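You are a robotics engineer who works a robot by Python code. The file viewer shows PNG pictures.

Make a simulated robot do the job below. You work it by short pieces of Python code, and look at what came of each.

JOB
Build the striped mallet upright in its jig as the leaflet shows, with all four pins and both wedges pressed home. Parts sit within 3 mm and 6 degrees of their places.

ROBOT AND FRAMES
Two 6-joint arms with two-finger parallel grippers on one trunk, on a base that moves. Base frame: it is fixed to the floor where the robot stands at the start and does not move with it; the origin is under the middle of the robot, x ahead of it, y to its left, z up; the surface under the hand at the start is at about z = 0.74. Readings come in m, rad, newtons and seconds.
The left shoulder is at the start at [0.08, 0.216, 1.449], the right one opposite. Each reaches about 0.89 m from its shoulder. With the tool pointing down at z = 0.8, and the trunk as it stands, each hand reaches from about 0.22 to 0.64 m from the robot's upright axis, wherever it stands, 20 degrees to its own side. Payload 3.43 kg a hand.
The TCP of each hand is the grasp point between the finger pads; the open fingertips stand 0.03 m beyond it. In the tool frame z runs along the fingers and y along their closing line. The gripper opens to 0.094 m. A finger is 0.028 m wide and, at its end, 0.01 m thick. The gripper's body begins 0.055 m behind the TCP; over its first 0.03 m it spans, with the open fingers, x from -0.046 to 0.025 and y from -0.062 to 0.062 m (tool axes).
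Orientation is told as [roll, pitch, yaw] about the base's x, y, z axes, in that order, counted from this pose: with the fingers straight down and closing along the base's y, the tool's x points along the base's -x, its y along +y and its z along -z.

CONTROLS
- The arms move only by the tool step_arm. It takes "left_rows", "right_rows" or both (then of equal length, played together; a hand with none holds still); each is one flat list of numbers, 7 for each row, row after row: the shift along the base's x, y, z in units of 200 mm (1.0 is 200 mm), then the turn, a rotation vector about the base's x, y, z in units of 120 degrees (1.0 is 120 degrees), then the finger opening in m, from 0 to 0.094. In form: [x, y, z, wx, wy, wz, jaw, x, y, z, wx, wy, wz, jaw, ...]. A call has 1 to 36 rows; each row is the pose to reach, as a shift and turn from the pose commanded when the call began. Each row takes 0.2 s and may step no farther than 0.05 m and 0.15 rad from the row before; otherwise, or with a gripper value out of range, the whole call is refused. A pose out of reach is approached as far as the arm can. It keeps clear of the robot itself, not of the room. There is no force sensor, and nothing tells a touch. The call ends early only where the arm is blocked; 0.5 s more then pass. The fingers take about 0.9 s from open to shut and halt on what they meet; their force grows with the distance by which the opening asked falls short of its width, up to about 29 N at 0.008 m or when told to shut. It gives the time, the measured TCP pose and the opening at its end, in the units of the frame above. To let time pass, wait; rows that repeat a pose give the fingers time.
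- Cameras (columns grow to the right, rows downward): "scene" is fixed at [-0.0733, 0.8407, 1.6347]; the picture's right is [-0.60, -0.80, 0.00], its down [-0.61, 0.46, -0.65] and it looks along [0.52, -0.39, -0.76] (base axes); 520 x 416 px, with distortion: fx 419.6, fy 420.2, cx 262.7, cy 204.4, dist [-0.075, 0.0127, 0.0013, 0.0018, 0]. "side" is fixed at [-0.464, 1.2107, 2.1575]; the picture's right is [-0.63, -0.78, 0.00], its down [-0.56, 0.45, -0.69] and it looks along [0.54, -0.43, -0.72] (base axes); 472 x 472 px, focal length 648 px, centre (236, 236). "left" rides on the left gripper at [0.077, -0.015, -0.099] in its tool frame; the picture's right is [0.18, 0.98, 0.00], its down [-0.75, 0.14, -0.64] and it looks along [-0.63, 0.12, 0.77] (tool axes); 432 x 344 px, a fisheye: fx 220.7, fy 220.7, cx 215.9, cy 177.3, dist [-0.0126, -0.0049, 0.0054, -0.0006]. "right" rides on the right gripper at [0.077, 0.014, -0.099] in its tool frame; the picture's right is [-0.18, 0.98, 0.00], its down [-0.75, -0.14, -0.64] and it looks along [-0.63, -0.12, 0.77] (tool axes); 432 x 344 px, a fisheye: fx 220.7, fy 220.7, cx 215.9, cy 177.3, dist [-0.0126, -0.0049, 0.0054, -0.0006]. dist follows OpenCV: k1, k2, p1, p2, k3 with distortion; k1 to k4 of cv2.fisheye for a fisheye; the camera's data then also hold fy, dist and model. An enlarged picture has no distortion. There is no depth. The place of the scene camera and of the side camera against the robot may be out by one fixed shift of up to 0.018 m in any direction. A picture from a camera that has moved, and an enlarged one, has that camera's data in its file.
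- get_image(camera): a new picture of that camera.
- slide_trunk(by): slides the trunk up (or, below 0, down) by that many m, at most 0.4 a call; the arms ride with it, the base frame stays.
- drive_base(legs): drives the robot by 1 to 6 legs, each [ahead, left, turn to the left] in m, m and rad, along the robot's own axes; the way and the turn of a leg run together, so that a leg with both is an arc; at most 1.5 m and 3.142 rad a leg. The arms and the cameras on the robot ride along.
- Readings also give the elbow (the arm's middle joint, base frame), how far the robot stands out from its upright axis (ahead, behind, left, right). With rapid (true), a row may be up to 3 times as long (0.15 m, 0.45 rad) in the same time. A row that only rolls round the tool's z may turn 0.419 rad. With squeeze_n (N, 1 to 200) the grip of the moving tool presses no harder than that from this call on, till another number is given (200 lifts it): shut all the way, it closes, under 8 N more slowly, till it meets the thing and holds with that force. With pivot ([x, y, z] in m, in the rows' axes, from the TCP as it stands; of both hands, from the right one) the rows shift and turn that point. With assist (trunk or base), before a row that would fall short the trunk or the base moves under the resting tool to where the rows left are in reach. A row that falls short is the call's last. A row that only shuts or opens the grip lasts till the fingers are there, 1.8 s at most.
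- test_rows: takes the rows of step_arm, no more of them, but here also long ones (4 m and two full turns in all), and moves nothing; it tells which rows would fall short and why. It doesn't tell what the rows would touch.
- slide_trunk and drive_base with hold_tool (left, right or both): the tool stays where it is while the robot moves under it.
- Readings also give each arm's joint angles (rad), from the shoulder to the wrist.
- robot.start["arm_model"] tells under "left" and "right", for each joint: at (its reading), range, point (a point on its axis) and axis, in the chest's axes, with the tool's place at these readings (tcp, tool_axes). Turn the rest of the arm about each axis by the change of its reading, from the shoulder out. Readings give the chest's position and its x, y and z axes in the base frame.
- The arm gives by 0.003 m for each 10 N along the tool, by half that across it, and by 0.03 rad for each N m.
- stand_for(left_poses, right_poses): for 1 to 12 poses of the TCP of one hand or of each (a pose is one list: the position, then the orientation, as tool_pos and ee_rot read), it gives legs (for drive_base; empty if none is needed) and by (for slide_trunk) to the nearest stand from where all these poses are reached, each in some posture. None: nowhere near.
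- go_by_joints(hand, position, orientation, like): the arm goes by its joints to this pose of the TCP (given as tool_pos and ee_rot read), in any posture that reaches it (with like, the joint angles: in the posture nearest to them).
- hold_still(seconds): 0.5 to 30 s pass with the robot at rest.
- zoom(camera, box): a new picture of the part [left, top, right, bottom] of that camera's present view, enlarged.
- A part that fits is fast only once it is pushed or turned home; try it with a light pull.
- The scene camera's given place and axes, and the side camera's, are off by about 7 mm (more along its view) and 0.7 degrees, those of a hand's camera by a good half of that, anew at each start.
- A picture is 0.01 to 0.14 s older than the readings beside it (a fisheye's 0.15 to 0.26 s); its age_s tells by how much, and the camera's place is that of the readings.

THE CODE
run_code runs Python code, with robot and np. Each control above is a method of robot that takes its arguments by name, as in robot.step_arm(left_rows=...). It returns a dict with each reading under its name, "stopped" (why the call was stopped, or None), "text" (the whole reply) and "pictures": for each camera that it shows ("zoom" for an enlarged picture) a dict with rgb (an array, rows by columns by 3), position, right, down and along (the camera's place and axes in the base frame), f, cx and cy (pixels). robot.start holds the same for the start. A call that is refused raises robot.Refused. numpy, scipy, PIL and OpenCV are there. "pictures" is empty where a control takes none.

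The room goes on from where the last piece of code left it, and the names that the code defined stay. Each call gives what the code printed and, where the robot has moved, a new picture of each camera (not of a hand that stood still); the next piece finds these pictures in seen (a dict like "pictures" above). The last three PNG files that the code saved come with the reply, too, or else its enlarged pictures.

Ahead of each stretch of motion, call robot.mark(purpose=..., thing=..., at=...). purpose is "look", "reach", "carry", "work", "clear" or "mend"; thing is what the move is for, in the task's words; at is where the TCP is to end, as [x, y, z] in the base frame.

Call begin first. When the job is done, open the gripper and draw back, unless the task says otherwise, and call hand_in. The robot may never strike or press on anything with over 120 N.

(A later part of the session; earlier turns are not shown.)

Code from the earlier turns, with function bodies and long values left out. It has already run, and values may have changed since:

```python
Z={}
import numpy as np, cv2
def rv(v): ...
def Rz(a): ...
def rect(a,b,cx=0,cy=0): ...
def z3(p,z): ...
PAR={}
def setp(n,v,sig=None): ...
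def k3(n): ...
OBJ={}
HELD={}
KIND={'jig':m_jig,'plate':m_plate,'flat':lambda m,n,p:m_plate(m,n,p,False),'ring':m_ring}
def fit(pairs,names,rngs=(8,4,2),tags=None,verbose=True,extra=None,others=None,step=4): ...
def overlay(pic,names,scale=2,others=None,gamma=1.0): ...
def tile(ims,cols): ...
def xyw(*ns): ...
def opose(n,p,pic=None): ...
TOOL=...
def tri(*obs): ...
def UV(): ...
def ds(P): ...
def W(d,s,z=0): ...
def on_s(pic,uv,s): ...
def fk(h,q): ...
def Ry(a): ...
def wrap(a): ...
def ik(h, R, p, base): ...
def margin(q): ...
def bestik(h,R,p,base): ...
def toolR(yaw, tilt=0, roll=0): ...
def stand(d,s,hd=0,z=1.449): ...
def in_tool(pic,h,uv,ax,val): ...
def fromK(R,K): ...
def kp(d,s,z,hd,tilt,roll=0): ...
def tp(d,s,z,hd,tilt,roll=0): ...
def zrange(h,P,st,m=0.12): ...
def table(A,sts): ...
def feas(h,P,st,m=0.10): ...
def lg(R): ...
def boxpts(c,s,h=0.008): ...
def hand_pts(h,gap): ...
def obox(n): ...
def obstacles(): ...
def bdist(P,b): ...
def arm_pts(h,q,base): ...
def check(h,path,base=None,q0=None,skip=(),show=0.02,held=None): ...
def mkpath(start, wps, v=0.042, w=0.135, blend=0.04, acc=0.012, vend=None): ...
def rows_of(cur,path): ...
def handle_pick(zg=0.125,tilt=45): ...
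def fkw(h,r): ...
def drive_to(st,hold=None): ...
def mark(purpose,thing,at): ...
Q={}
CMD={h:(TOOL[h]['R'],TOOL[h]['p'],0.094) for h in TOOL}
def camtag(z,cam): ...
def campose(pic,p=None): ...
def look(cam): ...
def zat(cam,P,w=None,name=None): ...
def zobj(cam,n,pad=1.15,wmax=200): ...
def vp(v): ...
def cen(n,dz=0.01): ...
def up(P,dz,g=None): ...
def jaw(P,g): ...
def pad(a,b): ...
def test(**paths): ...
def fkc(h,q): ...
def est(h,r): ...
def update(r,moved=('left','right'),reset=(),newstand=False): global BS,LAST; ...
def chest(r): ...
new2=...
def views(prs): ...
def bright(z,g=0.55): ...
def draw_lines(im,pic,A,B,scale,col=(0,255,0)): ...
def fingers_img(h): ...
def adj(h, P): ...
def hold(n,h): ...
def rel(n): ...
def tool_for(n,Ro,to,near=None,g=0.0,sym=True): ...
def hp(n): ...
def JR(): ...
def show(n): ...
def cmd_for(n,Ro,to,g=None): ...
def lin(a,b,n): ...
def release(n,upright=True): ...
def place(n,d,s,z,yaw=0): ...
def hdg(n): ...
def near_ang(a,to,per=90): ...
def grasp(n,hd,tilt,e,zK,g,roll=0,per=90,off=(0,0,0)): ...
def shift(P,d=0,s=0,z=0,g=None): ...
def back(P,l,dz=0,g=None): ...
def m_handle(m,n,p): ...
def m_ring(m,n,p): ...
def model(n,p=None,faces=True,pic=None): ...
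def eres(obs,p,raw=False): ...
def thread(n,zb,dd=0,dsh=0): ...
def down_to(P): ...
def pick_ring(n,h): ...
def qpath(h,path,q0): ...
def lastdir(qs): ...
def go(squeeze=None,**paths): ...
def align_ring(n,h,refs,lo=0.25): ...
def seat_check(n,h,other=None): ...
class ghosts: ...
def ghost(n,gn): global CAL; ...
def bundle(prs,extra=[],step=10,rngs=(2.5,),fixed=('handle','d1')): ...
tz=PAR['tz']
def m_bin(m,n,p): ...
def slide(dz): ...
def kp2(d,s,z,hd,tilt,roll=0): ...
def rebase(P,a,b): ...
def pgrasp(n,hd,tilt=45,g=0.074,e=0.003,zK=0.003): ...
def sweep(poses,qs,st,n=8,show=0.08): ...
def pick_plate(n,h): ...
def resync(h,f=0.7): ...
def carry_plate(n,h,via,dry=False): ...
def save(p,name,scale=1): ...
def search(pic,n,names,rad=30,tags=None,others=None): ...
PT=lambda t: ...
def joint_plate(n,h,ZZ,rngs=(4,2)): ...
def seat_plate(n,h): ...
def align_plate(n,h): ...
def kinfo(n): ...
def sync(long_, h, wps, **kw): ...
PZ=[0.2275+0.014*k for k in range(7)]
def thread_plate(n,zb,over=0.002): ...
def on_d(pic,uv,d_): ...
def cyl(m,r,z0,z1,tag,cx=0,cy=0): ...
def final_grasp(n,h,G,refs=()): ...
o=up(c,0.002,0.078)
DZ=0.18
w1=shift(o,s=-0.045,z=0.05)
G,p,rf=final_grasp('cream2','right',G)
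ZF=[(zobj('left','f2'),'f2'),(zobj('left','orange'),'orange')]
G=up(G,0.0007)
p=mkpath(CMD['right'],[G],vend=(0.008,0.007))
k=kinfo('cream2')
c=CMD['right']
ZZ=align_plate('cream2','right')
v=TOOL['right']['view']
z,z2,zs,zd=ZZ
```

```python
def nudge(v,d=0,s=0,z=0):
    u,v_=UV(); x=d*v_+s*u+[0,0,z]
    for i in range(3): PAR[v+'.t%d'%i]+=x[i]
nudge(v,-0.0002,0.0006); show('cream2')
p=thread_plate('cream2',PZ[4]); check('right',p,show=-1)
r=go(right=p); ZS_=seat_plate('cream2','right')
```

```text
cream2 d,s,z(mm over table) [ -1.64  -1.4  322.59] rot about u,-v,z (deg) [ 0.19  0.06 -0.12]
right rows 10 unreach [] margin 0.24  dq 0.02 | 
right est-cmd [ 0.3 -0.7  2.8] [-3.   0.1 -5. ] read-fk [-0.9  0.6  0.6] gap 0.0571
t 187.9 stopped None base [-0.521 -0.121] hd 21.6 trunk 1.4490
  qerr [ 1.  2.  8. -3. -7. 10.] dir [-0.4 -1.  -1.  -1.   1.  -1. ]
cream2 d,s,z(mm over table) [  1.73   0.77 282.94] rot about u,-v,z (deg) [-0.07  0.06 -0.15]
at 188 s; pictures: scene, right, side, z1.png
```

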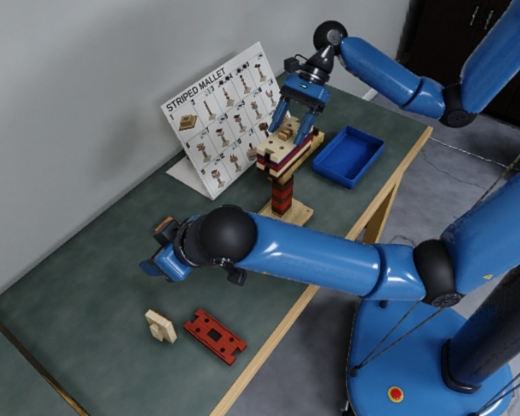

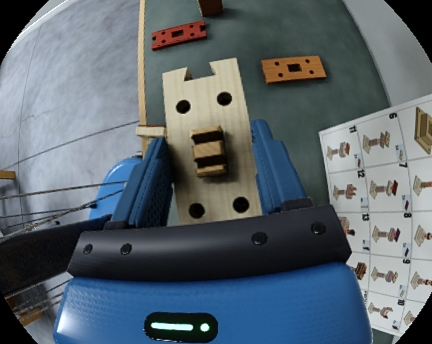

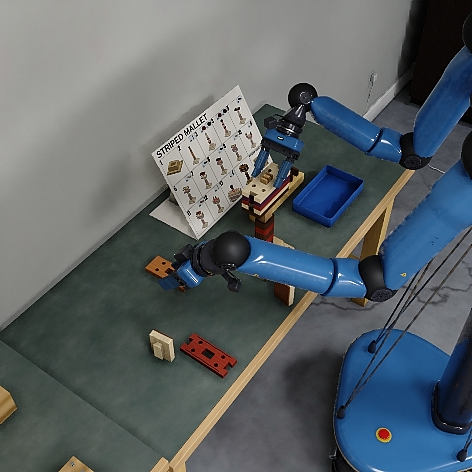

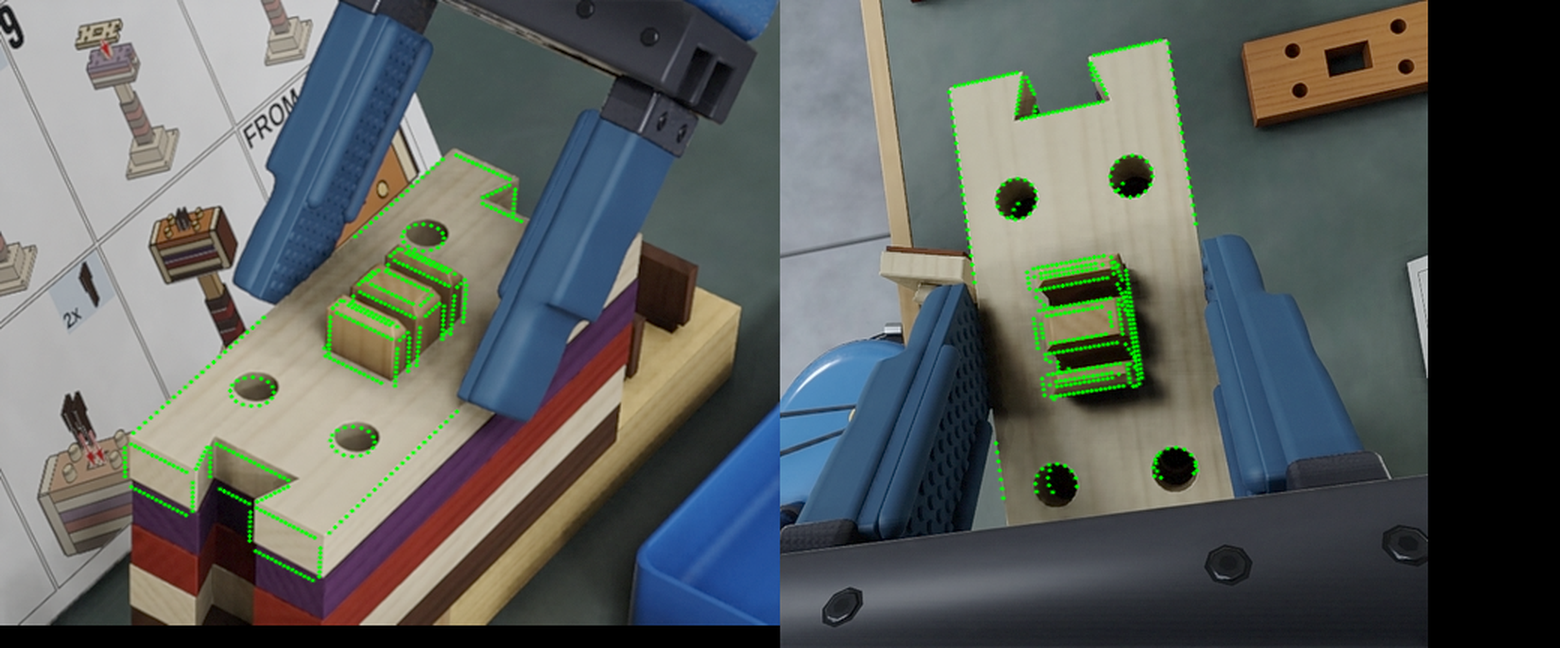

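```python
def m_face(m,n,p):
    g=lambda k:p['fc.'+k]; c=g('c'); cb=g('cb')
    o=rect(g('t'),g('w'),-g('t')/2); i=rect(g('t')-2*cb*0.5,g('w')-2*cb,-g('t')/2)
    L=[z3(o,0),z3(o,g('h')-cb),z3(i,g('h'))]
    m.loop(L[0],'bodybot'); m.loop(L[1],'bodych'); m.seg(L[0],L[1],'bodyvert'); m.wall(L[0],L[1]); m.wall(L[1],L[2]); m.face(L[0]); m.face(L[2])
    m.prism(rect(g('lt'),g('w')-2*g('li'),-g('t')-g('lt')/2),[],g('li'),g('h')-g('li'),'lea')
    o=np.array([[0,-g('a')/2],[g('d'),-g('b')/2],[g('d'),g('b')/2],[0,g('a')/2]]); i=np.array([[0,-g('a')/2+c],[g('d')-c*0.5,-g('b')/2+c],[g('d')-c*0.5,g('b')/2-c],[0,g('a')/2-c]])
    L=[z3(i,g('z0')),z3(o,g('z0')+g('cz')),z3(o,g('z1')-g('cz')),z3(i,g('z1'))]
    for l,t in zip(L,['dt0','dt1','dt2','dt3']): m.loop(l,t)
    for a,b in zip(L[:-1],L[1:]): m.wall(a,b)
    m.seg(L[1],L[2],'dtvert'); m.face(L[0]); m.face(L[3])
KIND['face']=m_face
for k,v_ in dict(t=.016,w=.058,h=.084,lt=.004,li=.002,a=.0162,b=.0238,d=.012,z0=.014,z1=.070,c=.002,cz=.003,cb=.0015).items(): setp('fc.'+k,v_,0.001)
fit([ZF[1]],k3(ZF[1][0]['view']+'.t'),rngs=(8,4,2))
zf1=zobj('right','f1')
FP=[(Z['sc_f2'],'f2'),(Z['sd_f2'],'f2'),(Z['sc_f1'],'f1'),(Z['sd_f1'],'f1'),ZF[0]]
fit(FP,xyw('f1','f2'),rngs=(8,4,2),others=[],verbose=False)
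FC=['fc.'+k for k in 't w h lt li a b d z0 z1 c cz cb'.split()]
fit(FP,xyw('f1','f2')+FC,rngs=(2,1.5),others=[]); show('f1'); show('f2')
crop=lambda im:im[150:650,250:800]
save(tile([crop(overlay(Z['sc_f2'],['f2'],2,others=[])),crop(cv2.resize(Z['sc_f2']['rgb'],None,fx=2,fy=2,interpolation=cv2.INTER_CUBIC)),overlay(ZF[0][0],['f2'],1,others=[]),new2[4][0]['rgb'][200:,250:].repeat(2,0).repeat(2,1)],2),'z1.png',1.4)
```

```text
left65.t0=0.50(0.18) left65.t1=-0.41(0.05) left65.t2=2.07(0.10)
left/orange 400/400 med 0.34
f1.x=316.87(0.04) f1.y=391.66(0.04) f1.yaw=-1542.89(1.20) f2.x=367.39(0.03) f2.y=771.35(0.02) f2.yaw=1962.43(0.55) fc.t=16.17(0.03) fc.w=57.83(0.05) fc.h=84.11(0.07) fc.lt=3.86(0.02) fc.li=1.95(0.03) fc.a=15.73(0.14) fc.b=23.68(0.10) fc.d=12.42(0.03) fc.z0=14.70(0.15) fc.z1=69.86(0.10) fc.c=2.91(0.10) fc.cz=2.93(0.13) fc.cb=1.22(0.08)
scene/f2 341/341 med 0.23; side/f2 299/304 med 0.21; scene/f1 280/288 med 0.31; side/f1 257/260 med 0.24; left/f2 423/442 med 0.42
f1 d,s,z(mm over table) [-133.76   88.49    0.  ] rot about u,-v,z (deg) [  0.     0.   -14.41]
f2 d,s,z(mm over table) [ 19.5  439.54   0.  ] rot about u,-v,z (deg) [0.   0.   6.43]
at 188 s; pictures: z1.png
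```

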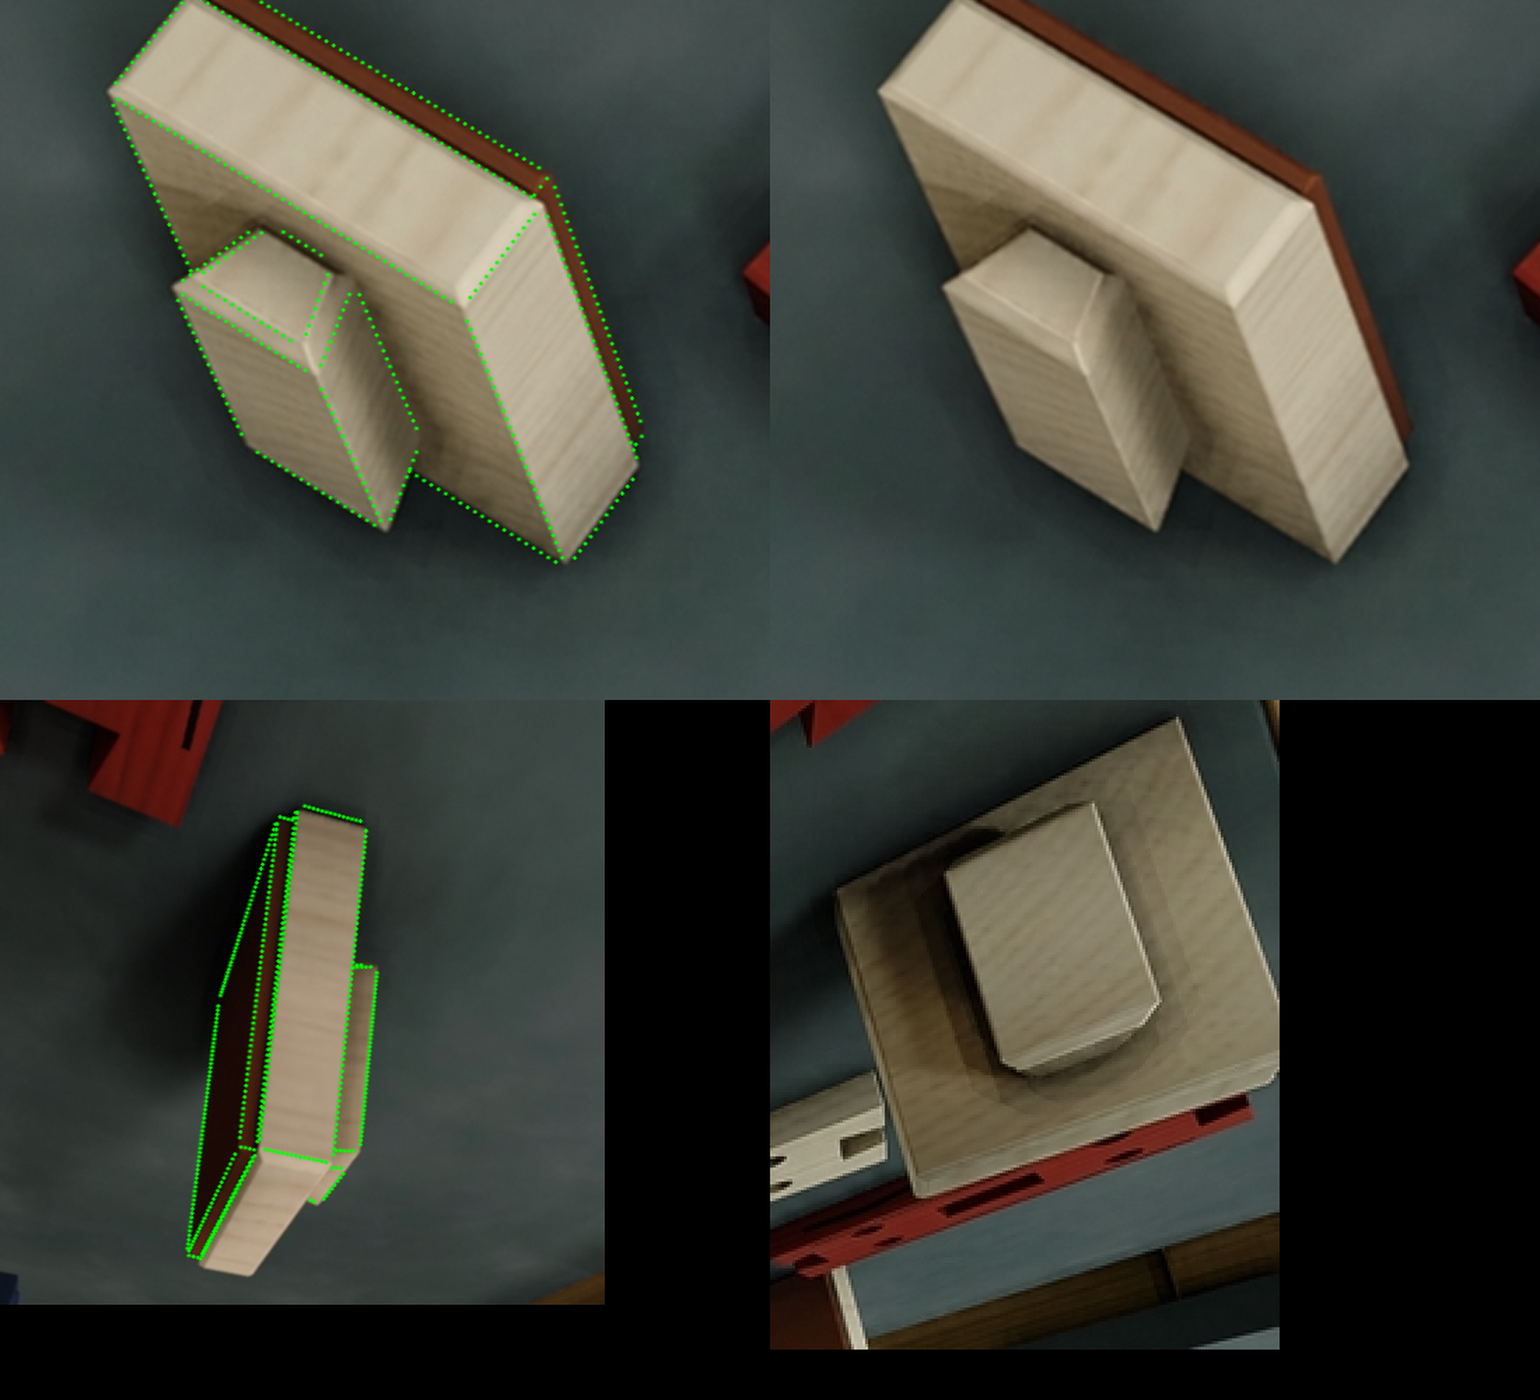

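```python
place('cream2',0,0,PZ[4])
c=CMD['right']; o=up(c,0.002,0.078)
RW=jaw(kp(-0.05,-0.22,1.055,72,52),0.094)
w1=shift(o,s=-0.05,z=0.04); w2=shift(o,d=-0.01,s=-0.13,z=0.05)
for sg in(1,-1):
    mid=(toolR(80,48,sg*90),W(-0.04,-0.2,1.09),0.094)
    p_=mkpath(o,[w1,w2,mid,RW],w=0.145); print(sg,check('right',p_,show=0.03))
    if np.abs(np.diff(qpath('right',p_,Q['right']),axis=0)).max()<1: pr_=p_
def fgrasp(n,tilt=40,g=0.05):
    hd=near_ang(hdg(n)+90,0,180); R=toolR(hd,tilt); f=Rz(PAR['jig.yaw']-np.pi/2+np.radians(hd))[:,0]
    Ro,t=opose(n,PAR); K=t+Ro@[-0.010,0,0.084-0.015]-0.014*f; return (R,fromK(R,K),g)
ghost('f2','f2t'); G=fgrasp('f2'); HV=up(G,0.03)
resync('left',0.6)
pl_=sync(pr_,'left',[up(HV,0.04),HV],vend=(0.004,0.005)); print(check('left',pl_,show=0.03)); print(check('left',[G],show=0.03))
for nm,P in dict(top=kp(-0.014,-0.08,tz+PZ[5]+0.01+0.055,0,40),bot=kp(-0.014,-0.08,tz+PZ[5],0,40),topL=kp(-0.014,0.08,tz+PZ[5]+0.01+0.055,0,40)).items(): print(nm,np.round(ik('left',P[0],P[1],BS)[0],2))
```

```text
right rows 26 unreach [] margin 0.00 (4, array([ 0.36,  0.12,  0.  ,  2.1 ,  0.85, -2.  ,  1.97])) dq 0.16 | cream2:tip 9@0, purple:tip 11@0, red:tip 22@0, handle2:tip 28@0
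1 [ 0.725  -0.1399  0.      2.2303  0.9865 -1.9064 -1.1649]
right rows 29 unreach [] margin -0.12 (12, array([ 0.51,  0.  ,  0.  ,  2.16,  0.93, -1.97, -3.12])) dq 6.15 | cream2:tip 9@0, purple:tip 11@0, red:tip 22@0, handle2:tip 28@0
-1 [ 0.725  -0.1399  0.      2.2303  0.9865 -1.9064 -1.1649]
left rows 26 unreach [] margin 0.55  dq 0.04 | f2:tip 16@25
[ 0.2807  0.4748  0.      0.8455  0.5026 -0.7634 -0.8125]
left rows 1 unreach [] margin 0.32  dq 1.04 | f2:tip 3@0
[ 0.2807  0.5471  0.      0.6167  0.6009 -0.6298 -0.9403]
top [-0.85  0.32  0.    1.95 -0.3  -1.62  0.35]
bot [-0.85  0.24  0.    1.84 -0.3  -1.44  0.41]
topL [-0.45  0.22  0.    2.1  -0.05 -1.62  0.06]
at 188 s; pictures: none, as the robot has not moved
```

```python
import inspect
import types
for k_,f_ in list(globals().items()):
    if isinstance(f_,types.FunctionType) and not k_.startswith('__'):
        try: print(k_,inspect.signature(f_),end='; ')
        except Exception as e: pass
print()
print(sorted(OBJ.keys()))
print('HELD',HELD.keys())
for n_ in ['f1','f2','orange','p1','p2','p3','p4','w1','w2']:
    try: show(n_)
    except Exception as e: print(n_,e)
print('BS',BS); print({h:np.round(Q[h],2) for h in Q})
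for h in CMD: print(h,np.round(ds(CMD[h][1]),4),CMD[h][2])
```

```text
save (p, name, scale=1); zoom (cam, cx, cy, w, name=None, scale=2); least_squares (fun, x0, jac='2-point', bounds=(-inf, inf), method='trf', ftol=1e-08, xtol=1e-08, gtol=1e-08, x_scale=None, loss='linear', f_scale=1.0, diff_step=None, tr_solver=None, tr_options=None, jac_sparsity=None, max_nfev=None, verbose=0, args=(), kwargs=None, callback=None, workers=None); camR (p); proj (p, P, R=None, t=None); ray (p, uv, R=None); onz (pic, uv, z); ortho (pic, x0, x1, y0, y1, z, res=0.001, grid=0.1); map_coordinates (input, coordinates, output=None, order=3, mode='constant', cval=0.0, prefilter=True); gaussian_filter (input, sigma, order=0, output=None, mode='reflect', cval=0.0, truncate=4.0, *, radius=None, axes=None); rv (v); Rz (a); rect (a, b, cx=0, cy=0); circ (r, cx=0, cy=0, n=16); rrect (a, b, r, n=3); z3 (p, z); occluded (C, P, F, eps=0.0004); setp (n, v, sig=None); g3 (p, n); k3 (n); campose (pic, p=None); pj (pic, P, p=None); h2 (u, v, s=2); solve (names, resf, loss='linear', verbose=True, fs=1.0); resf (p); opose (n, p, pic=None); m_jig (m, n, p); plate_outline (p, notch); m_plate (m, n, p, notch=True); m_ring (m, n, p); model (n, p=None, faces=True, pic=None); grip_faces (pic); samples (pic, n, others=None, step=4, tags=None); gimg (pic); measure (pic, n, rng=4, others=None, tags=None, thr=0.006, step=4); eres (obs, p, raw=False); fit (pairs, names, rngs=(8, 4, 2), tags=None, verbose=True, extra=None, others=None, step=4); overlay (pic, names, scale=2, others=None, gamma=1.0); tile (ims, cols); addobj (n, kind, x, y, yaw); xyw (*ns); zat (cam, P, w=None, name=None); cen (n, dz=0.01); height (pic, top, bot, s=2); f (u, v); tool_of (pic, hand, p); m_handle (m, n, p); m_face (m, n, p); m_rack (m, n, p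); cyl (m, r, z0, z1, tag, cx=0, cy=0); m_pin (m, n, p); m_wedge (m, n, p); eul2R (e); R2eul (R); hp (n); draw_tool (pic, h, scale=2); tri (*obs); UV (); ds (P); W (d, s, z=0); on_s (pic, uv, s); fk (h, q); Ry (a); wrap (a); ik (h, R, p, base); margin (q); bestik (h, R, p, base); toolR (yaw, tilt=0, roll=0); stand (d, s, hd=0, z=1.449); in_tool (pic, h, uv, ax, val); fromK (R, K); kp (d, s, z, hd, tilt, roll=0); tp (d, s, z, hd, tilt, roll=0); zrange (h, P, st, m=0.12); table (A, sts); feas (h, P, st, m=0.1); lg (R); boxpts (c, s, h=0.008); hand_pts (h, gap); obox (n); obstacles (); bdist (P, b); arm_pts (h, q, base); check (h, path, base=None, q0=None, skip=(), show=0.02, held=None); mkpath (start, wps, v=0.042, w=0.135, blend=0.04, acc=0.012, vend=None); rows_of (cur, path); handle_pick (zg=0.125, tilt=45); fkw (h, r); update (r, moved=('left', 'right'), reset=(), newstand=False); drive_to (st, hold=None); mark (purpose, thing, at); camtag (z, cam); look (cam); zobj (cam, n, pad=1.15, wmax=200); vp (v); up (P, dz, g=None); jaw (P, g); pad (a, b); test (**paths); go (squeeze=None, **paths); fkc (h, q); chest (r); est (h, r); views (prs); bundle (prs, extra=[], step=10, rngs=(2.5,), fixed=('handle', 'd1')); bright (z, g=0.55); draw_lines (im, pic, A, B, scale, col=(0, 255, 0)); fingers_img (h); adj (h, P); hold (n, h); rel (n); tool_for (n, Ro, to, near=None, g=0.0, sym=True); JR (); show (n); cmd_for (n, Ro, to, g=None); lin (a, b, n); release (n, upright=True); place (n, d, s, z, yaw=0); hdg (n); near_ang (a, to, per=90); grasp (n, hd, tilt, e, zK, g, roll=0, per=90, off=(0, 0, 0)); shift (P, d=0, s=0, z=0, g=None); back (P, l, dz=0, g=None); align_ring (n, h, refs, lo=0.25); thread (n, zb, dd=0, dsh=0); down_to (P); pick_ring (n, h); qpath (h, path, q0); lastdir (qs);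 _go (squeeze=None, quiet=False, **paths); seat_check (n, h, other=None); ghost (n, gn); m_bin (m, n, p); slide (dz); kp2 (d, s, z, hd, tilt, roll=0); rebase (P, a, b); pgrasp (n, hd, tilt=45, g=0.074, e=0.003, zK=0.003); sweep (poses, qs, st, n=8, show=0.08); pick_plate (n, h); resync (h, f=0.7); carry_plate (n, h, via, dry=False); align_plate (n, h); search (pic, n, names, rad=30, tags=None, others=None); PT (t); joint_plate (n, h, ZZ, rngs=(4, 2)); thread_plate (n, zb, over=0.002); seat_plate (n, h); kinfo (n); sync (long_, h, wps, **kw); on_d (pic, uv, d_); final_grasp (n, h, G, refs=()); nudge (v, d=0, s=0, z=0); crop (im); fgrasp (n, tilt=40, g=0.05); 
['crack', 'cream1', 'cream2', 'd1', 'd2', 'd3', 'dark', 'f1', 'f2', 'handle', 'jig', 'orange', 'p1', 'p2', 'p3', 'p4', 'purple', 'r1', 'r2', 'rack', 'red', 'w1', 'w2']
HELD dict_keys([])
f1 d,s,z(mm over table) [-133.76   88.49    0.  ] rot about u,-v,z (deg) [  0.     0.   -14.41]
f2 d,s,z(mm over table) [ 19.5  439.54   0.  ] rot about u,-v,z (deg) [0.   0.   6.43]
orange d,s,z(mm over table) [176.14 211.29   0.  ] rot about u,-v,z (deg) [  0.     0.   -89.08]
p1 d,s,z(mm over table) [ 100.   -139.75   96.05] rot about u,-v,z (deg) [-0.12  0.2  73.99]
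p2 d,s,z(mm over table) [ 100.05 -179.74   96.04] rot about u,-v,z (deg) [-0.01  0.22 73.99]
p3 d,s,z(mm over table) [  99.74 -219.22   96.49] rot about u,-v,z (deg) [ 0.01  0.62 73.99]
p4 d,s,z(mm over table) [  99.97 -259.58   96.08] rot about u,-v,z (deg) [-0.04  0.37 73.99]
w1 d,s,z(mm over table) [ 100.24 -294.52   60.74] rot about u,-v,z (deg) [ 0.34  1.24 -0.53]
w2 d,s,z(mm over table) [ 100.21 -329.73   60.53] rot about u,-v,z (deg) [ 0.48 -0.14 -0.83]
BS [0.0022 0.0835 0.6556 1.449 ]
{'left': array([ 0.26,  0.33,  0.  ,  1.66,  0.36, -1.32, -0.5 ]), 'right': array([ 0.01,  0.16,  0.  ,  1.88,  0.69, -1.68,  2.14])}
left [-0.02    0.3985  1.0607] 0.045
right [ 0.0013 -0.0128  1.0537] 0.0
at 188 s; pictures: none, as the robot has not moved
```

```python
a_=robot.get_image(camera='scene')['pictures']['scene']
b_=robot.get_image(camera='side')['pictures']['side']
save(a_['rgb'],'scene.png',2)
save(b_['rgb'],'side.png',2)
import glob,os
print(sorted(glob.glob('*.png'),key=os.path.getmtime)[-40:])
```

```text
['z1b.png', 'z3.png', 'z2.png', 'z0.png', 'z1.png', 'scene.png', 'side.png']
at 188 s; pictures: scene.png, side.png
```

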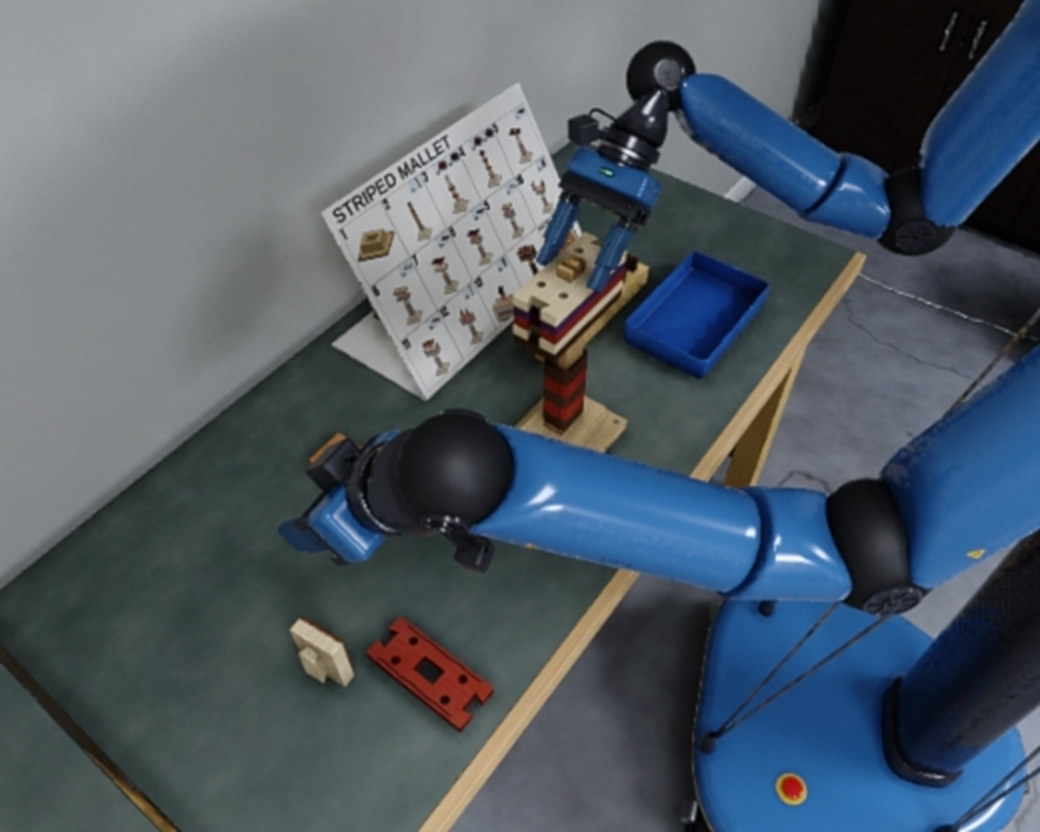

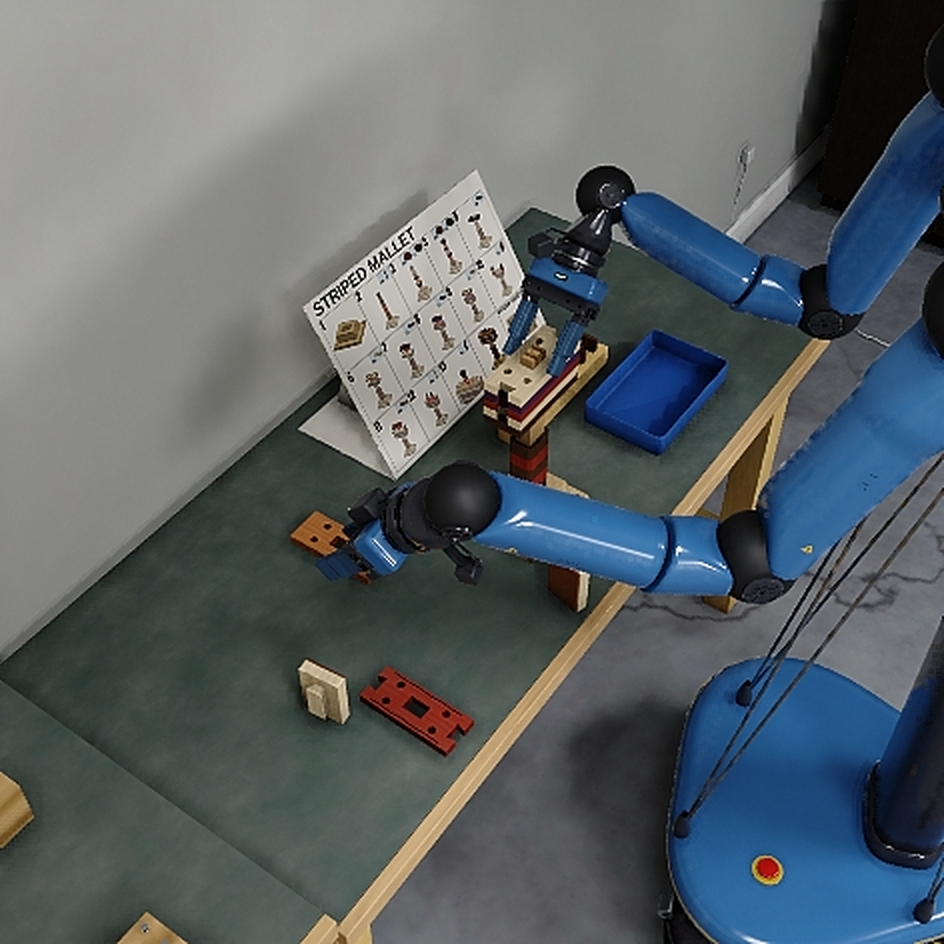

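```python
z1=zobj('scene','f2'); z2=zobj('side','f2')
z3_=robot.zoom(camera='side',box=[185,185,260,245])['pictures']['zoom']
print(type(z1), z1.keys() if isinstance(z1,dict) else None)
save(tile([overlay(z1,['f2'],scale=2),overlay(z2,['f2'],scale=2)],2),'z0.png')
save(z3_['rgb'],'z1.png',2)
print({k_:round(v_*1000,1) for k_,v_ in PAR.items() if k_.startswith('f') or k_.startswith('key') or k_.startswith('n')})
```

```text
<class 'dict'> dict_keys(['position', 'right', 'down', 'along', 'f', 'cx', 'cy', 'age_s', 'rgb', 'cam', 'tool'])
{'fc.t': np.float64(16.2), 'fc.w': np.float64(57.8), 'fc.h': np.float64(84.1), 'fc.lt': np.float64(3.9), 'fc.li': np.float64(1.9), 'fc.a': np.float64(15.7), 'fc.b': np.float64(23.7), 'fc.d': np.float64(12.4), 'fc.z0': np.float64(14.7), 'fc.z1': np.float64(69.9), 'f2.x': np.float64(367.4), 'f2.y': np.float64(771.4), 'f2.yaw': np.float64(1962.4), 'f1.x': np.float64(316.9), 'f1.y': np.float64(391.7), 'f1.yaw': np.float64(-1542.9), 'fc.c': np.float64(2.9), 'fc.cz': np.float64(2.9), 'fc.cb': np.float64(1.2), 'f2t.x': 367.4, 'f2t.y': 771.4, 'f2t.yaw': 1962.4}
at 188 s; pictures: z0.png, z1.png
```

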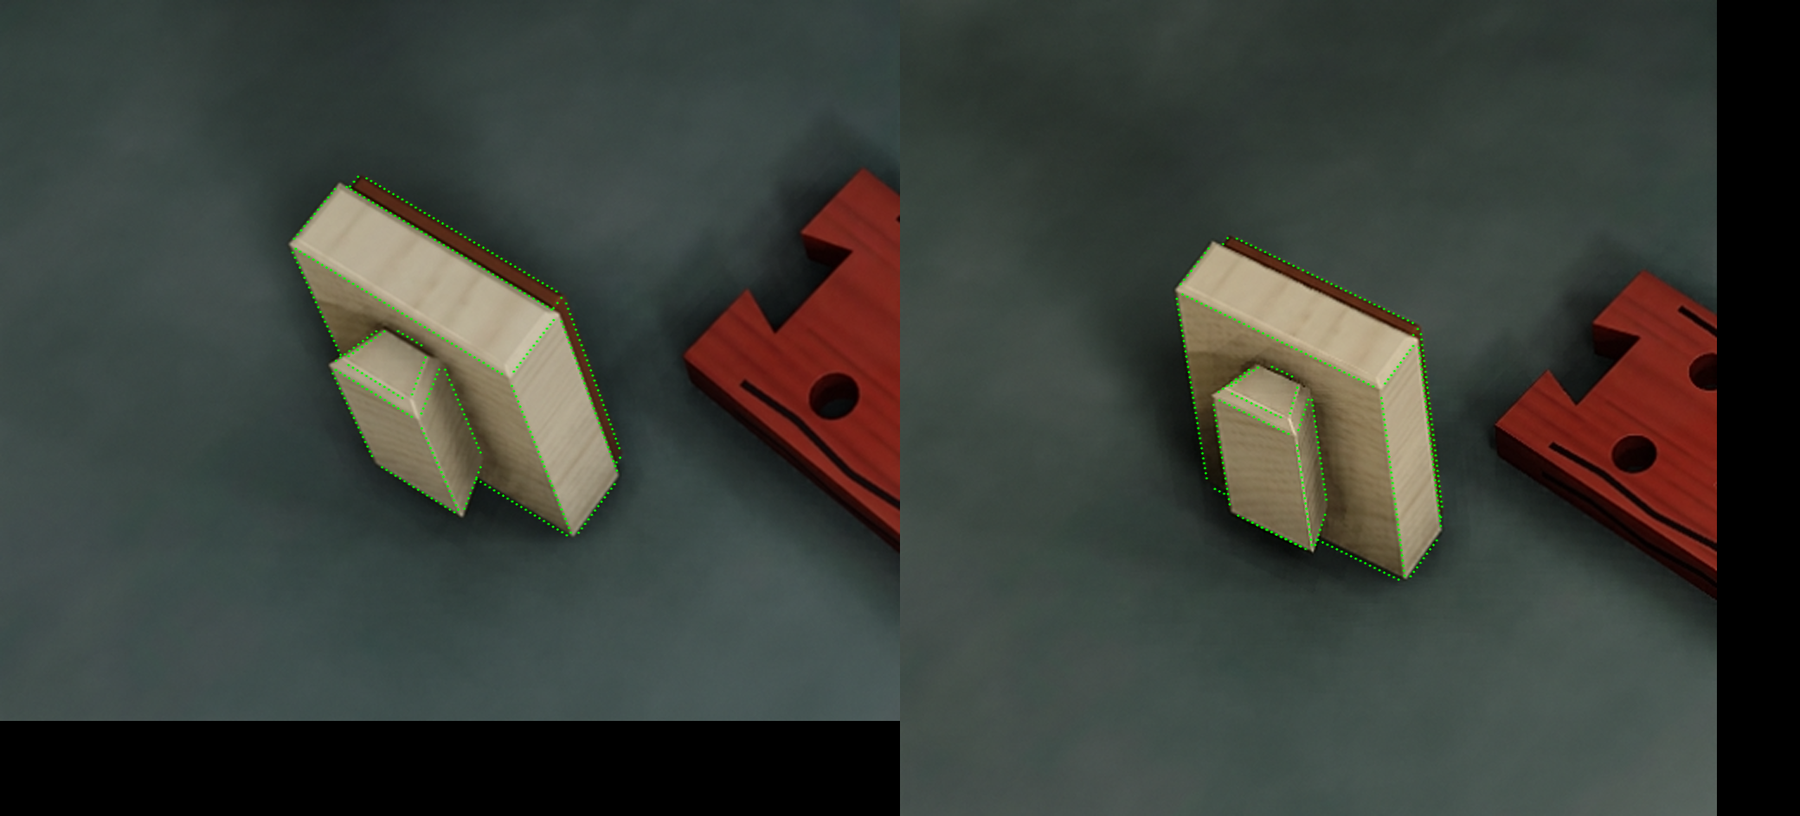

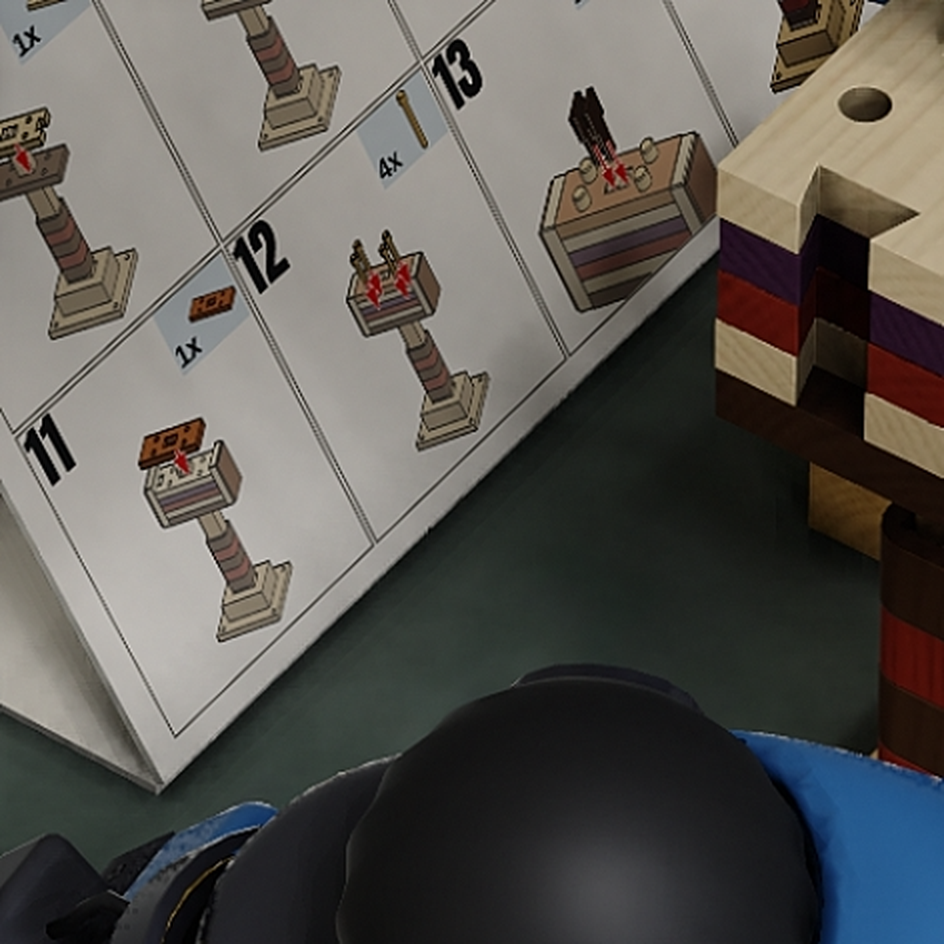

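```python
def dump(path,h=None,q0=None):
    qs=qpath(h,path,Q[h] if q0 is None else q0) if h else None
    for i,P_ in enumerate(path):
        R_=P_[0]; zt=R_[:,2]; u_=ds(P_[1]+zt)-ds(P_[1])
        print(i,np.round(ds(P_[1]),3),'hd %.0f tilt %.0f'%(np.degrees(np.arctan2(u_[1],u_[0])),np.degrees(np.arccos(-zt[2]))),'xz %.2f'%R_[2,0],round(P_[2],3),np.round(qs[i],2) if h else '', round(margin(qs[i]),2) if h else '')
dump([CMD['right']]+list(pr_),'right'); print()
dump([CMD['left']]+list(pl_),'left')
print([ (j['range']) for j in robot.start['arm_model']['right']['joints']] if 'joints' in robot.start['arm_model']['right'] else robot.start['arm_model']['right'])
```

```text
0 [ 0.001 -0.013  1.054] hd 90 tilt 43 xz 0.68 0.0 [ 0.01  0.16  0.    1.87  0.69 -1.67  2.13] 0.33
1 [ 0.001 -0.022  1.063] hd 90 tilt 43 xz 0.68 0.078 [ 0.03  0.16  0.    1.9   0.7  -1.71  2.14] 0.3
2 [ 0.001 -0.041  1.079] hd 90 tilt 43 xz 0.68 0.078 [ 0.08  0.16  0.    1.95  0.73 -1.78  2.14] 0.23
3 [-0.    -0.074  1.097] hd 90 tilt 43 xz 0.68 0.078 [ 0.16  0.16  0.    2.02  0.77 -1.87  2.13] 0.14
4 [-0.005 -0.115  1.102] hd 90 tilt 43 xz 0.68 0.078 [ 0.27  0.13  0.    2.07  0.82 -1.95  2.09] 0.06
5 [-0.01  -0.146  1.105] hd 89 tilt 43 xz 0.68 0.094 [ 0.36  0.12  0.    2.1   0.85 -2.    1.97] 0.0
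6 [-0.014 -0.152  1.103] hd 87 tilt 43 xz 0.66 0.094 [ 0.37  0.1   0.    2.12  0.84 -2.    1.81] 0.01
7 [-0.017 -0.157  1.102] hd 86 tilt 43 xz 0.62 0.094 [ 0.39  0.08  0.    2.13  0.84 -1.99  1.65] 0.01
8 [-0.02  -0.163  1.1  ] hd 85 tilt 43 xz 0.57 0.094 [ 0.41  0.06  0.    2.15  0.85 -1.98  1.49] 0.02
9 [-0.023 -0.169  1.099] hd 84 tilt 44 xz 0.51 0.094 [ 0.43  0.04  0.    2.16  0.85 -1.98  1.33] 0.03
10 [-0.026 -0.174  1.097] hd 83 tilt 44 xz 0.44 0.094 [ 0.45  0.02  0.    2.17  0.86 -1.97  1.17] 0.04
11 [-0.029 -0.18   1.095] hd 82 tilt 45 xz 0.35 0.094 [ 0.48  0.01  0.    2.18  0.87 -1.96  1.01] 0.04
12 [-0.032 -0.186  1.094] hd 81 tilt 46 xz 0.26 0.094 [ 0.5  -0.01  0.    2.19  0.89 -1.96  0.85] 0.05
13 [-0.035 -0.192  1.092] hd 80 tilt 47 xz 0.16 0.094 [ 0.53 -0.03  0.    2.19  0.9  -1.95  0.68] 0.05
14 [-0.038 -0.197  1.091] hd 80 tilt 48 xz 0.05 0.094 [ 0.55 -0.04  0.    2.19  0.92 -1.95  0.52] 0.05
15 [-0.041 -0.202  1.09 ] hd 79 tilt 48 xz -0.06 0.094 [ 0.57 -0.05  0.    2.2   0.93 -1.95  0.36] 0.06
16 [-0.042 -0.205  1.089] hd 78 tilt 48 xz -0.17 0.094 [ 0.58 -0.06  0.    2.21  0.92 -1.95  0.21] 0.06
17 [-0.044 -0.208  1.089] hd 77 tilt 48 xz -0.28 0.094 [ 0.6  -0.07  0.    2.21  0.92 -1.94  0.05] 0.07
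18 [-0.045 -0.212  1.088] hd 76 tilt 48 xz -0.39 0.094 [ 0.61 -0.08  0.    2.22  0.92 -1.93 -0.1 ] 0.07
19 [-0.046 -0.215  1.088] hd 75 tilt 48 xz -0.48 0.094 [ 0.62 -0.09  0.    2.23  0.93 -1.93 -0.26] 0.08
20 [-0.048 -0.218  1.087] hd 75 tilt 49 xz -0.57 0.094 [ 0.64 -0.1   0.    2.23  0.93 -1.92 -0.41] 0.09
21 [-0.049 -0.222  1.087] hd 74 tilt 49 xz -0.64 0.094 [ 0.66 -0.11  0.    2.23  0.94 -1.92 -0.57] 0.09
22 [-0.051 -0.225  1.086] hd 73 tilt 50 xz -0.70 0.094 [ 0.67 -0.12  0.    2.24  0.95 -1.91 -0.73] 0.1
23 [-0.052 -0.228  1.085] hd 73 tilt 51 xz -0.75 0.094 [ 0.69 -0.13  0.    2.24  0.96 -1.91 -0.88] 0.1
24 [-0.053 -0.231  1.085] hd 72 tilt 51 xz -0.77 0.094 [ 0.71 -0.13  0.    2.23  0.97 -1.91 -1.03] 0.1
25 [-0.054 -0.233  1.085] hd 72 tilt 52 xz -0.79 0.094 [ 0.72 -0.14  0.    2.23  0.98 -1.91 -1.12] 0.1
26 [-0.055 -0.234  1.085] hd 72 tilt 52 xz -0.79 0.094 [ 0.73 -0.14  0.    2.23  0.99 -1.91 -1.16] 0.1

0 [-0.02   0.399  1.061] hd 7 tilt 43 xz -0.68 0.045 [ 0.26  0.33  0.    1.65  0.36 -1.32 -0.5 ] 0.69
1 [-0.019  0.4    1.054] hd 7 tilt 43 xz -0.68 0.05 [ 0.27  0.33  0.    1.63  0.36 -1.3  -0.5 ] 0.71
2 [-0.018  0.401  1.047] hd 7 tilt 43 xz -0.68 0.05 [ 0.27  0.33  0.    1.61  0.36 -1.28 -0.51] 0.72
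3 [-0.017  0.403  1.039] hd 7 tilt 43 xz -0.68 0.05 [ 0.27  0.33  0.    1.58  0.37 -1.26 -0.52] 0.74
4 [-0.017  0.404  1.032] hd 7 tilt 42 xz -0.67 0.05 [ 0.27  0.33  0.    1.56  0.37 -1.25 -0.53] 0.76
5 [-0.016  0.405  1.025] hd 7 tilt 42 xz -0.67 0.05 [ 0.27  0.33  0.    1.54  0.37 -1.23 -0.54] 0.78
6 [-0.015  0.407  1.017] hd 6 tilt 42 xz -0.67 0.05 [ 0.27  0.33  0.    1.51  0.37 -1.21 -0.55] 0.8
7 [-0.014  0.408  1.01 ] hd 6 tilt 42 xz -0.67 0.05 [ 0.27  0.34  0.    1.49  0.37 -1.19 -0.56] 0.82
8 [-0.013  0.41   1.003] hd 6 tilt 42 xz -0.67 0.05 [ 0.27  0.34  0.    1.46  0.38 -1.17 -0.57] 0.84
9 [-0.012  0.411  0.995] hd 6 tilt 42 xz -0.66 0.05 [ 0.27  0.34  0.    1.43  0.38 -1.15 -0.58] 0.86
10 [-0.011  0.412  0.988] hd 6 tilt 42 xz -0.66 0.05 [ 0.27  0.35  0.    1.4   0.38 -1.13 -0.59] 0.88
11 [-0.01   0.414  0.981] hd 6 tilt 41 xz -0.66 0.05 [ 0.27  0.35  0.    1.38  0.39 -1.11 -0.6 ] 0.9
12 [-0.009  0.415  0.974] hd 6 tilt 41 xz -0.66 0.05 [ 0.27  0.36  0.    1.35  0.39 -1.09 -0.61] 0.92
13 [-0.008  0.417  0.966] hd 6 tilt 41 xz -0.66 0.05 [ 0.28  0.36  0.    1.32  0.39 -1.07 -0.62] 0.94
14 [-0.008  0.418  0.959] hd 6 tilt 41 xz -0.66 0.05 [ 0.28  0.37  0.    1.28  0.4  -1.05 -0.63] 0.96
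15 [-0.007  0.42   0.952] hd 6 tilt 41 xz -0.65 0.05 [ 0.28  0.38  0.    1.25  0.4  -1.03 -0.64] 0.95
16 [-0.006  0.421  0.944] hd 6 tilt 41 xz -0.65 0.05 [ 0.28  0.38  0.    1.22  0.41 -1.01 -0.66] 0.92
17 [-0.005  0.422  0.937] hd 6 tilt 40 xz -0.65 0.05 [ 0.28  0.39  0.    1.18  0.41 -0.98 -0.67] 0.88
18 [-0.004  0.424  0.93 ] hd 6 tilt 40 xz -0.65 0.05 [ 0.28  0.4   0.    1.15  0.42 -0.96 -0.68] 0.85
19 [-0.003  0.425  0.922] hd 6 tilt 40 xz -0.65 0.05 [ 0.28  0.41  0.    1.11  0.43 -0.94 -0.69] 0.81
20 [-0.003  0.426  0.915] hd 6 tilt 40 xz -0.64 0.05 [ 0.28  0.42  0.    1.07  0.43 -0.92 -0.71] 0.77
21 [-0.002  0.427  0.907] hd 6 tilt 40 xz -0.64 0.05 [ 0.28  0.43  0.    1.03  0.44 -0.89 -0.72] 0.73
22 [-0.002  0.427  0.9  ] hd 6 tilt 40 xz -0.64 0.05 [ 0.28  0.44  0.    1.    0.45 -0.86 -0.74] 0.7
23 [-0.002  0.427  0.893] hd 6 tilt 40 xz -0.64 0.05 [ 0.28  0.45  0.    0.96  0.46 -0.84 -0.76] 0.66
24 [-0.002  0.427  0.885] hd 6 tilt 40 xz -0.64 0.05 [ 0.28  0.46  0.    0.92  0.48 -0.81 -0.78] 0.62
25 [-0.002  0.427  0.878] hd 6 tilt 40 xz -0.64 0.05 [ 0.28  0.47  0.    0.88  0.49 -0.78 -0.8 ] 0.58
26 [-0.002  0.427  0.872] hd 6 tilt 40 xz -0.64 0.05 [ 0.28  0.47  0.    0.85  0.5  -0.76 -0.81] 0.55
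{'at': [-0.51714, 0.52691, 0.0, 1.48301, -0.00052, -2.00852, 0.51627], 'range': [[-1.8675, 1.8675], [-1.15192, 2.16421], [0.0, 0.0], [0.03491, 2.56563], [-2.86234, 2.86234], [-2.00713, 2.00713], [-3.00197, 3.00197]], 'point': [[0.0798, -0.2157, 0.1021], [0.0798, -0.2157, 0.0002], [0.1273, -0.1887, -0.0938], [0.2661, -0.1098, -0.2944], [0.3597, -0.0565, -0.2847], [0.5296, 0.0401, -0.1929], [0.5297, 0.0401, -0.2629]], 'axis': [[0.0001, 0.0001, -1.0], [0.4944, -0.8692, 0.0], [0.0, 0.0, 0.0], [0.4944, -0.8692, 0.0], [0.7867, 0.4475, 0.4253], [0.4942, -0.8693, 0.0005], [0.0017, 0.0004, -1.0]], 'slides': [False, False, False, False, False, False, False], 'tcp': [0.5299, 0.0402, -0.3979], 'tool_axes': [[-1.0, -0.0006, -0.0017], [-0.0006, 1.0, 0.0004], [0.0017, 0.0004, -1.0]]}
at 188 s; pictures: none, as the robot has not moved
```

```python
print(np.round(ds(o[1]),4),o[2])
Rr=lambda a:rv(np.array([0,0,a]))
def rollpose(d,s,z,hd,tilt,rolldeg,g):
    R=toolR(hd,tilt,0)@Rz(np.radians(rolldeg)); return (R,W(d,s,z),g)
for sg in (1,-1):
    P_=rollpose(0,-0.14,1.09,85,48,sg*120,0.094); print(sg,np.round(ik('right',P_[0],P_[1],BS),2) if ik('right',P_[0],P_[1],BS) is not None else None)
print(np.round(ik('right',*rollpose(0,-0.14,1.09,85,48,180,0.094)[:2],BS),2))
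```

```text
[ 0.0013 -0.0128  1.0557] 0.078
1 [[ 0.38  0.08  0.    2.05  0.89 -1.87  1.01]
 [ 0.38  0.08  0.    2.05 -2.25  1.87 -2.14]
 [-2.77 -1.94  0.    2.05 -1.39 -0.85 -1.19]
 [-2.77 -1.94  0.    2.05  1.75  0.85  1.96]]
-1 [[ 0.38  0.08  0.    2.05  0.89 -1.87  3.1 ]
 [ 0.38  0.08  0.    2.05 -2.25  1.87 -0.04]
 [-2.77 -1.94  0.    2.05 -1.39 -0.85  0.91]
 [-2.77 -1.94  0.    2.05  1.75  0.85 -2.23]]
[[ 0.38  0.08  0.    2.05  0.89 -1.87  2.05]
 [ 0.38  0.08  0.    2.05 -2.25  1.87 -1.09]
 [-2.77 -1.94  0.    2.05 -1.39 -0.85 -0.14]
 [-2.77 -1.94  0.    2.05  1.75  0.85  3.  ]]
at 188 s; pictures: none, as the robot has not moved
```

```python
w1_=shift(o,s=-0.035,z=0.025)
w2_=rollpose(-0.003,-0.135,1.088,88,47,180,0.094)
w3_=rollpose(-0.02,-0.185,1.08,80,51,90,0.094)
RW=kp(-0.05,-0.22,1.05,72,54); RW=(RW[0],RW[1],0.094)
pr_=mkpath(o,[w1_,w2_,w3_,RW],w=0.145)
dump(pr_,'right')
print(check('right',pr_,skip=('cream2','purple')))
pl_=sync(pr_,'left',[up(G,0.06),HV])
print(len(pr_),len(pl_)); print(check('left',pl_,skip=('f2',)))
```

```text
0 [ 0.001 -0.022  1.062] hd 90 tilt 43 xz 0.68 0.078 [ 0.04  0.16  0.    1.9   0.7  -1.71  2.14] 0.3
1 [ 0.001 -0.043  1.076] hd 90 tilt 43 xz 0.68 0.078 [ 0.09  0.15  0.    1.95  0.73 -1.77  2.13] 0.24
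2 [-0.    -0.079  1.083] hd 89 tilt 44 xz 0.70 0.094 [ 0.19  0.13  0.    2.    0.79 -1.83  2.1 ] 0.18
3 [-0.002 -0.121  1.087] hd 88 tilt 46 xz 0.72 0.094 [ 0.31  0.1   0.    2.03  0.86 -1.88  2.04] 0.12
4 [-0.004 -0.139  1.087] hd 87 tilt 47 xz 0.72 0.094 [ 0.37  0.08  0.    2.05  0.88 -1.9   1.89] 0.11
5 [-0.006 -0.144  1.087] hd 86 tilt 47 xz 0.70 0.094 [ 0.38  0.07  0.    2.06  0.88 -1.9   1.74] 0.11
6 [-0.008 -0.149  1.086] hd 85 tilt 47 xz 0.66 0.094 [ 0.39  0.06  0.    2.07  0.88 -1.89  1.59] 0.11
7 [-0.009 -0.154  1.085] hd 84 tilt 47 xz 0.60 0.094 [ 0.41  0.04  0.    2.08  0.88 -1.89  1.43] 0.12
8 [-0.011 -0.159  1.084] hd 83 tilt 48 xz 0.54 0.094 [ 0.43  0.03  0.    2.09  0.89 -1.88  1.28] 0.12
9 [-0.013 -0.164  1.083] hd 82 tilt 48 xz 0.46 0.094 [ 0.44  0.02  0.    2.09  0.89 -1.88  1.12] 0.13
10 [-0.014 -0.168  1.083] hd 81 tilt 49 xz 0.36 0.094 [ 0.46  0.01  0.    2.1   0.9  -1.87  0.96] 0.13
11 [-0.016 -0.173  1.082] hd 81 tilt 49 xz 0.26 0.094 [ 0.48 -0.    0.    2.1   0.91 -1.87  0.8 ] 0.14
12 [-0.018 -0.178  1.081] hd 80 tilt 50 xz 0.16 0.094 [ 0.5  -0.01  0.    2.1   0.93 -1.87  0.65] 0.14
13 [-0.019 -0.183  1.08 ] hd 80 tilt 51 xz 0.05 0.094 [ 0.52 -0.02  0.    2.1   0.94 -1.87  0.49] 0.14
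14 [-0.022 -0.188  1.08 ] hd 79 tilt 51 xz -0.07 0.094 [ 0.54 -0.03  0.    2.11  0.95 -1.87  0.33] 0.14
15 [-0.025 -0.193  1.08 ] hd 79 tilt 51 xz -0.19 0.094 [ 0.55 -0.04  0.    2.13  0.95 -1.87  0.18] 0.14
16 [-0.029 -0.198  1.08 ] hd 78 tilt 51 xz -0.30 0.094 [ 0.57 -0.06  0.    2.14  0.95 -1.87  0.03] 0.13
17 [-0.032 -0.202  1.08 ] hd 77 tilt 51 xz -0.41 0.094 [ 0.59 -0.07  0.    2.16  0.95 -1.87 -0.13] 0.13
18 [-0.035 -0.207  1.08 ] hd 76 tilt 51 xz -0.50 0.094 [ 0.61 -0.08  0.    2.17  0.95 -1.87 -0.28] 0.13
19 [-0.039 -0.212  1.079] hd 75 tilt 51 xz -0.59 0.094 [ 0.63 -0.1   0.    2.18  0.96 -1.87 -0.44] 0.13
20 [-0.042 -0.217  1.079] hd 74 tilt 52 xz -0.66 0.094 [ 0.65 -0.11  0.    2.19  0.97 -1.87 -0.6 ] 0.13
21 [-0.046 -0.222  1.079] hd 73 tilt 52 xz -0.72 0.094 [ 0.67 -0.12  0.    2.19  0.98 -1.87 -0.76] 0.13
22 [-0.049 -0.227  1.079] hd 73 tilt 53 xz -0.77 0.094 [ 0.7  -0.13  0.    2.2   0.99 -1.88 -0.92] 0.13
23 [-0.052 -0.231  1.079] hd 72 tilt 53 xz -0.80 0.094 [ 0.72 -0.14  0.    2.2   1.   -1.88 -1.06] 0.13
24 [-0.054 -0.234  1.079] hd 72 tilt 54 xz -0.81 0.094 [ 0.74 -0.15  0.    2.2   1.01 -1.88 -1.15] 0.12
25 [-0.055 -0.235  1.079] hd 72 tilt 54 xz -0.81 0.094 [ 0.74 -0.15  0.    2.2   1.02 -1.89 -1.2 ] 0.12
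right rows 26 unreach [] margin 0.11 (4, array([ 0.37,  0.08,  0.  ,  2.05,  0.88, -1.9 ,  1.89])) dq 0.16 | 
[ 0.744  -0.1519  0.      2.2037  1.0156 -1.8864 -1.1979]
26 25
left rows 25 unreach [] margin 0.55  dq 0.04 | 
[ 0.2807  0.4748  0.      0.8455  0.5026 -0.7634 -0.8125]
at 188 s; pictures: none, as the robot has not moved
```

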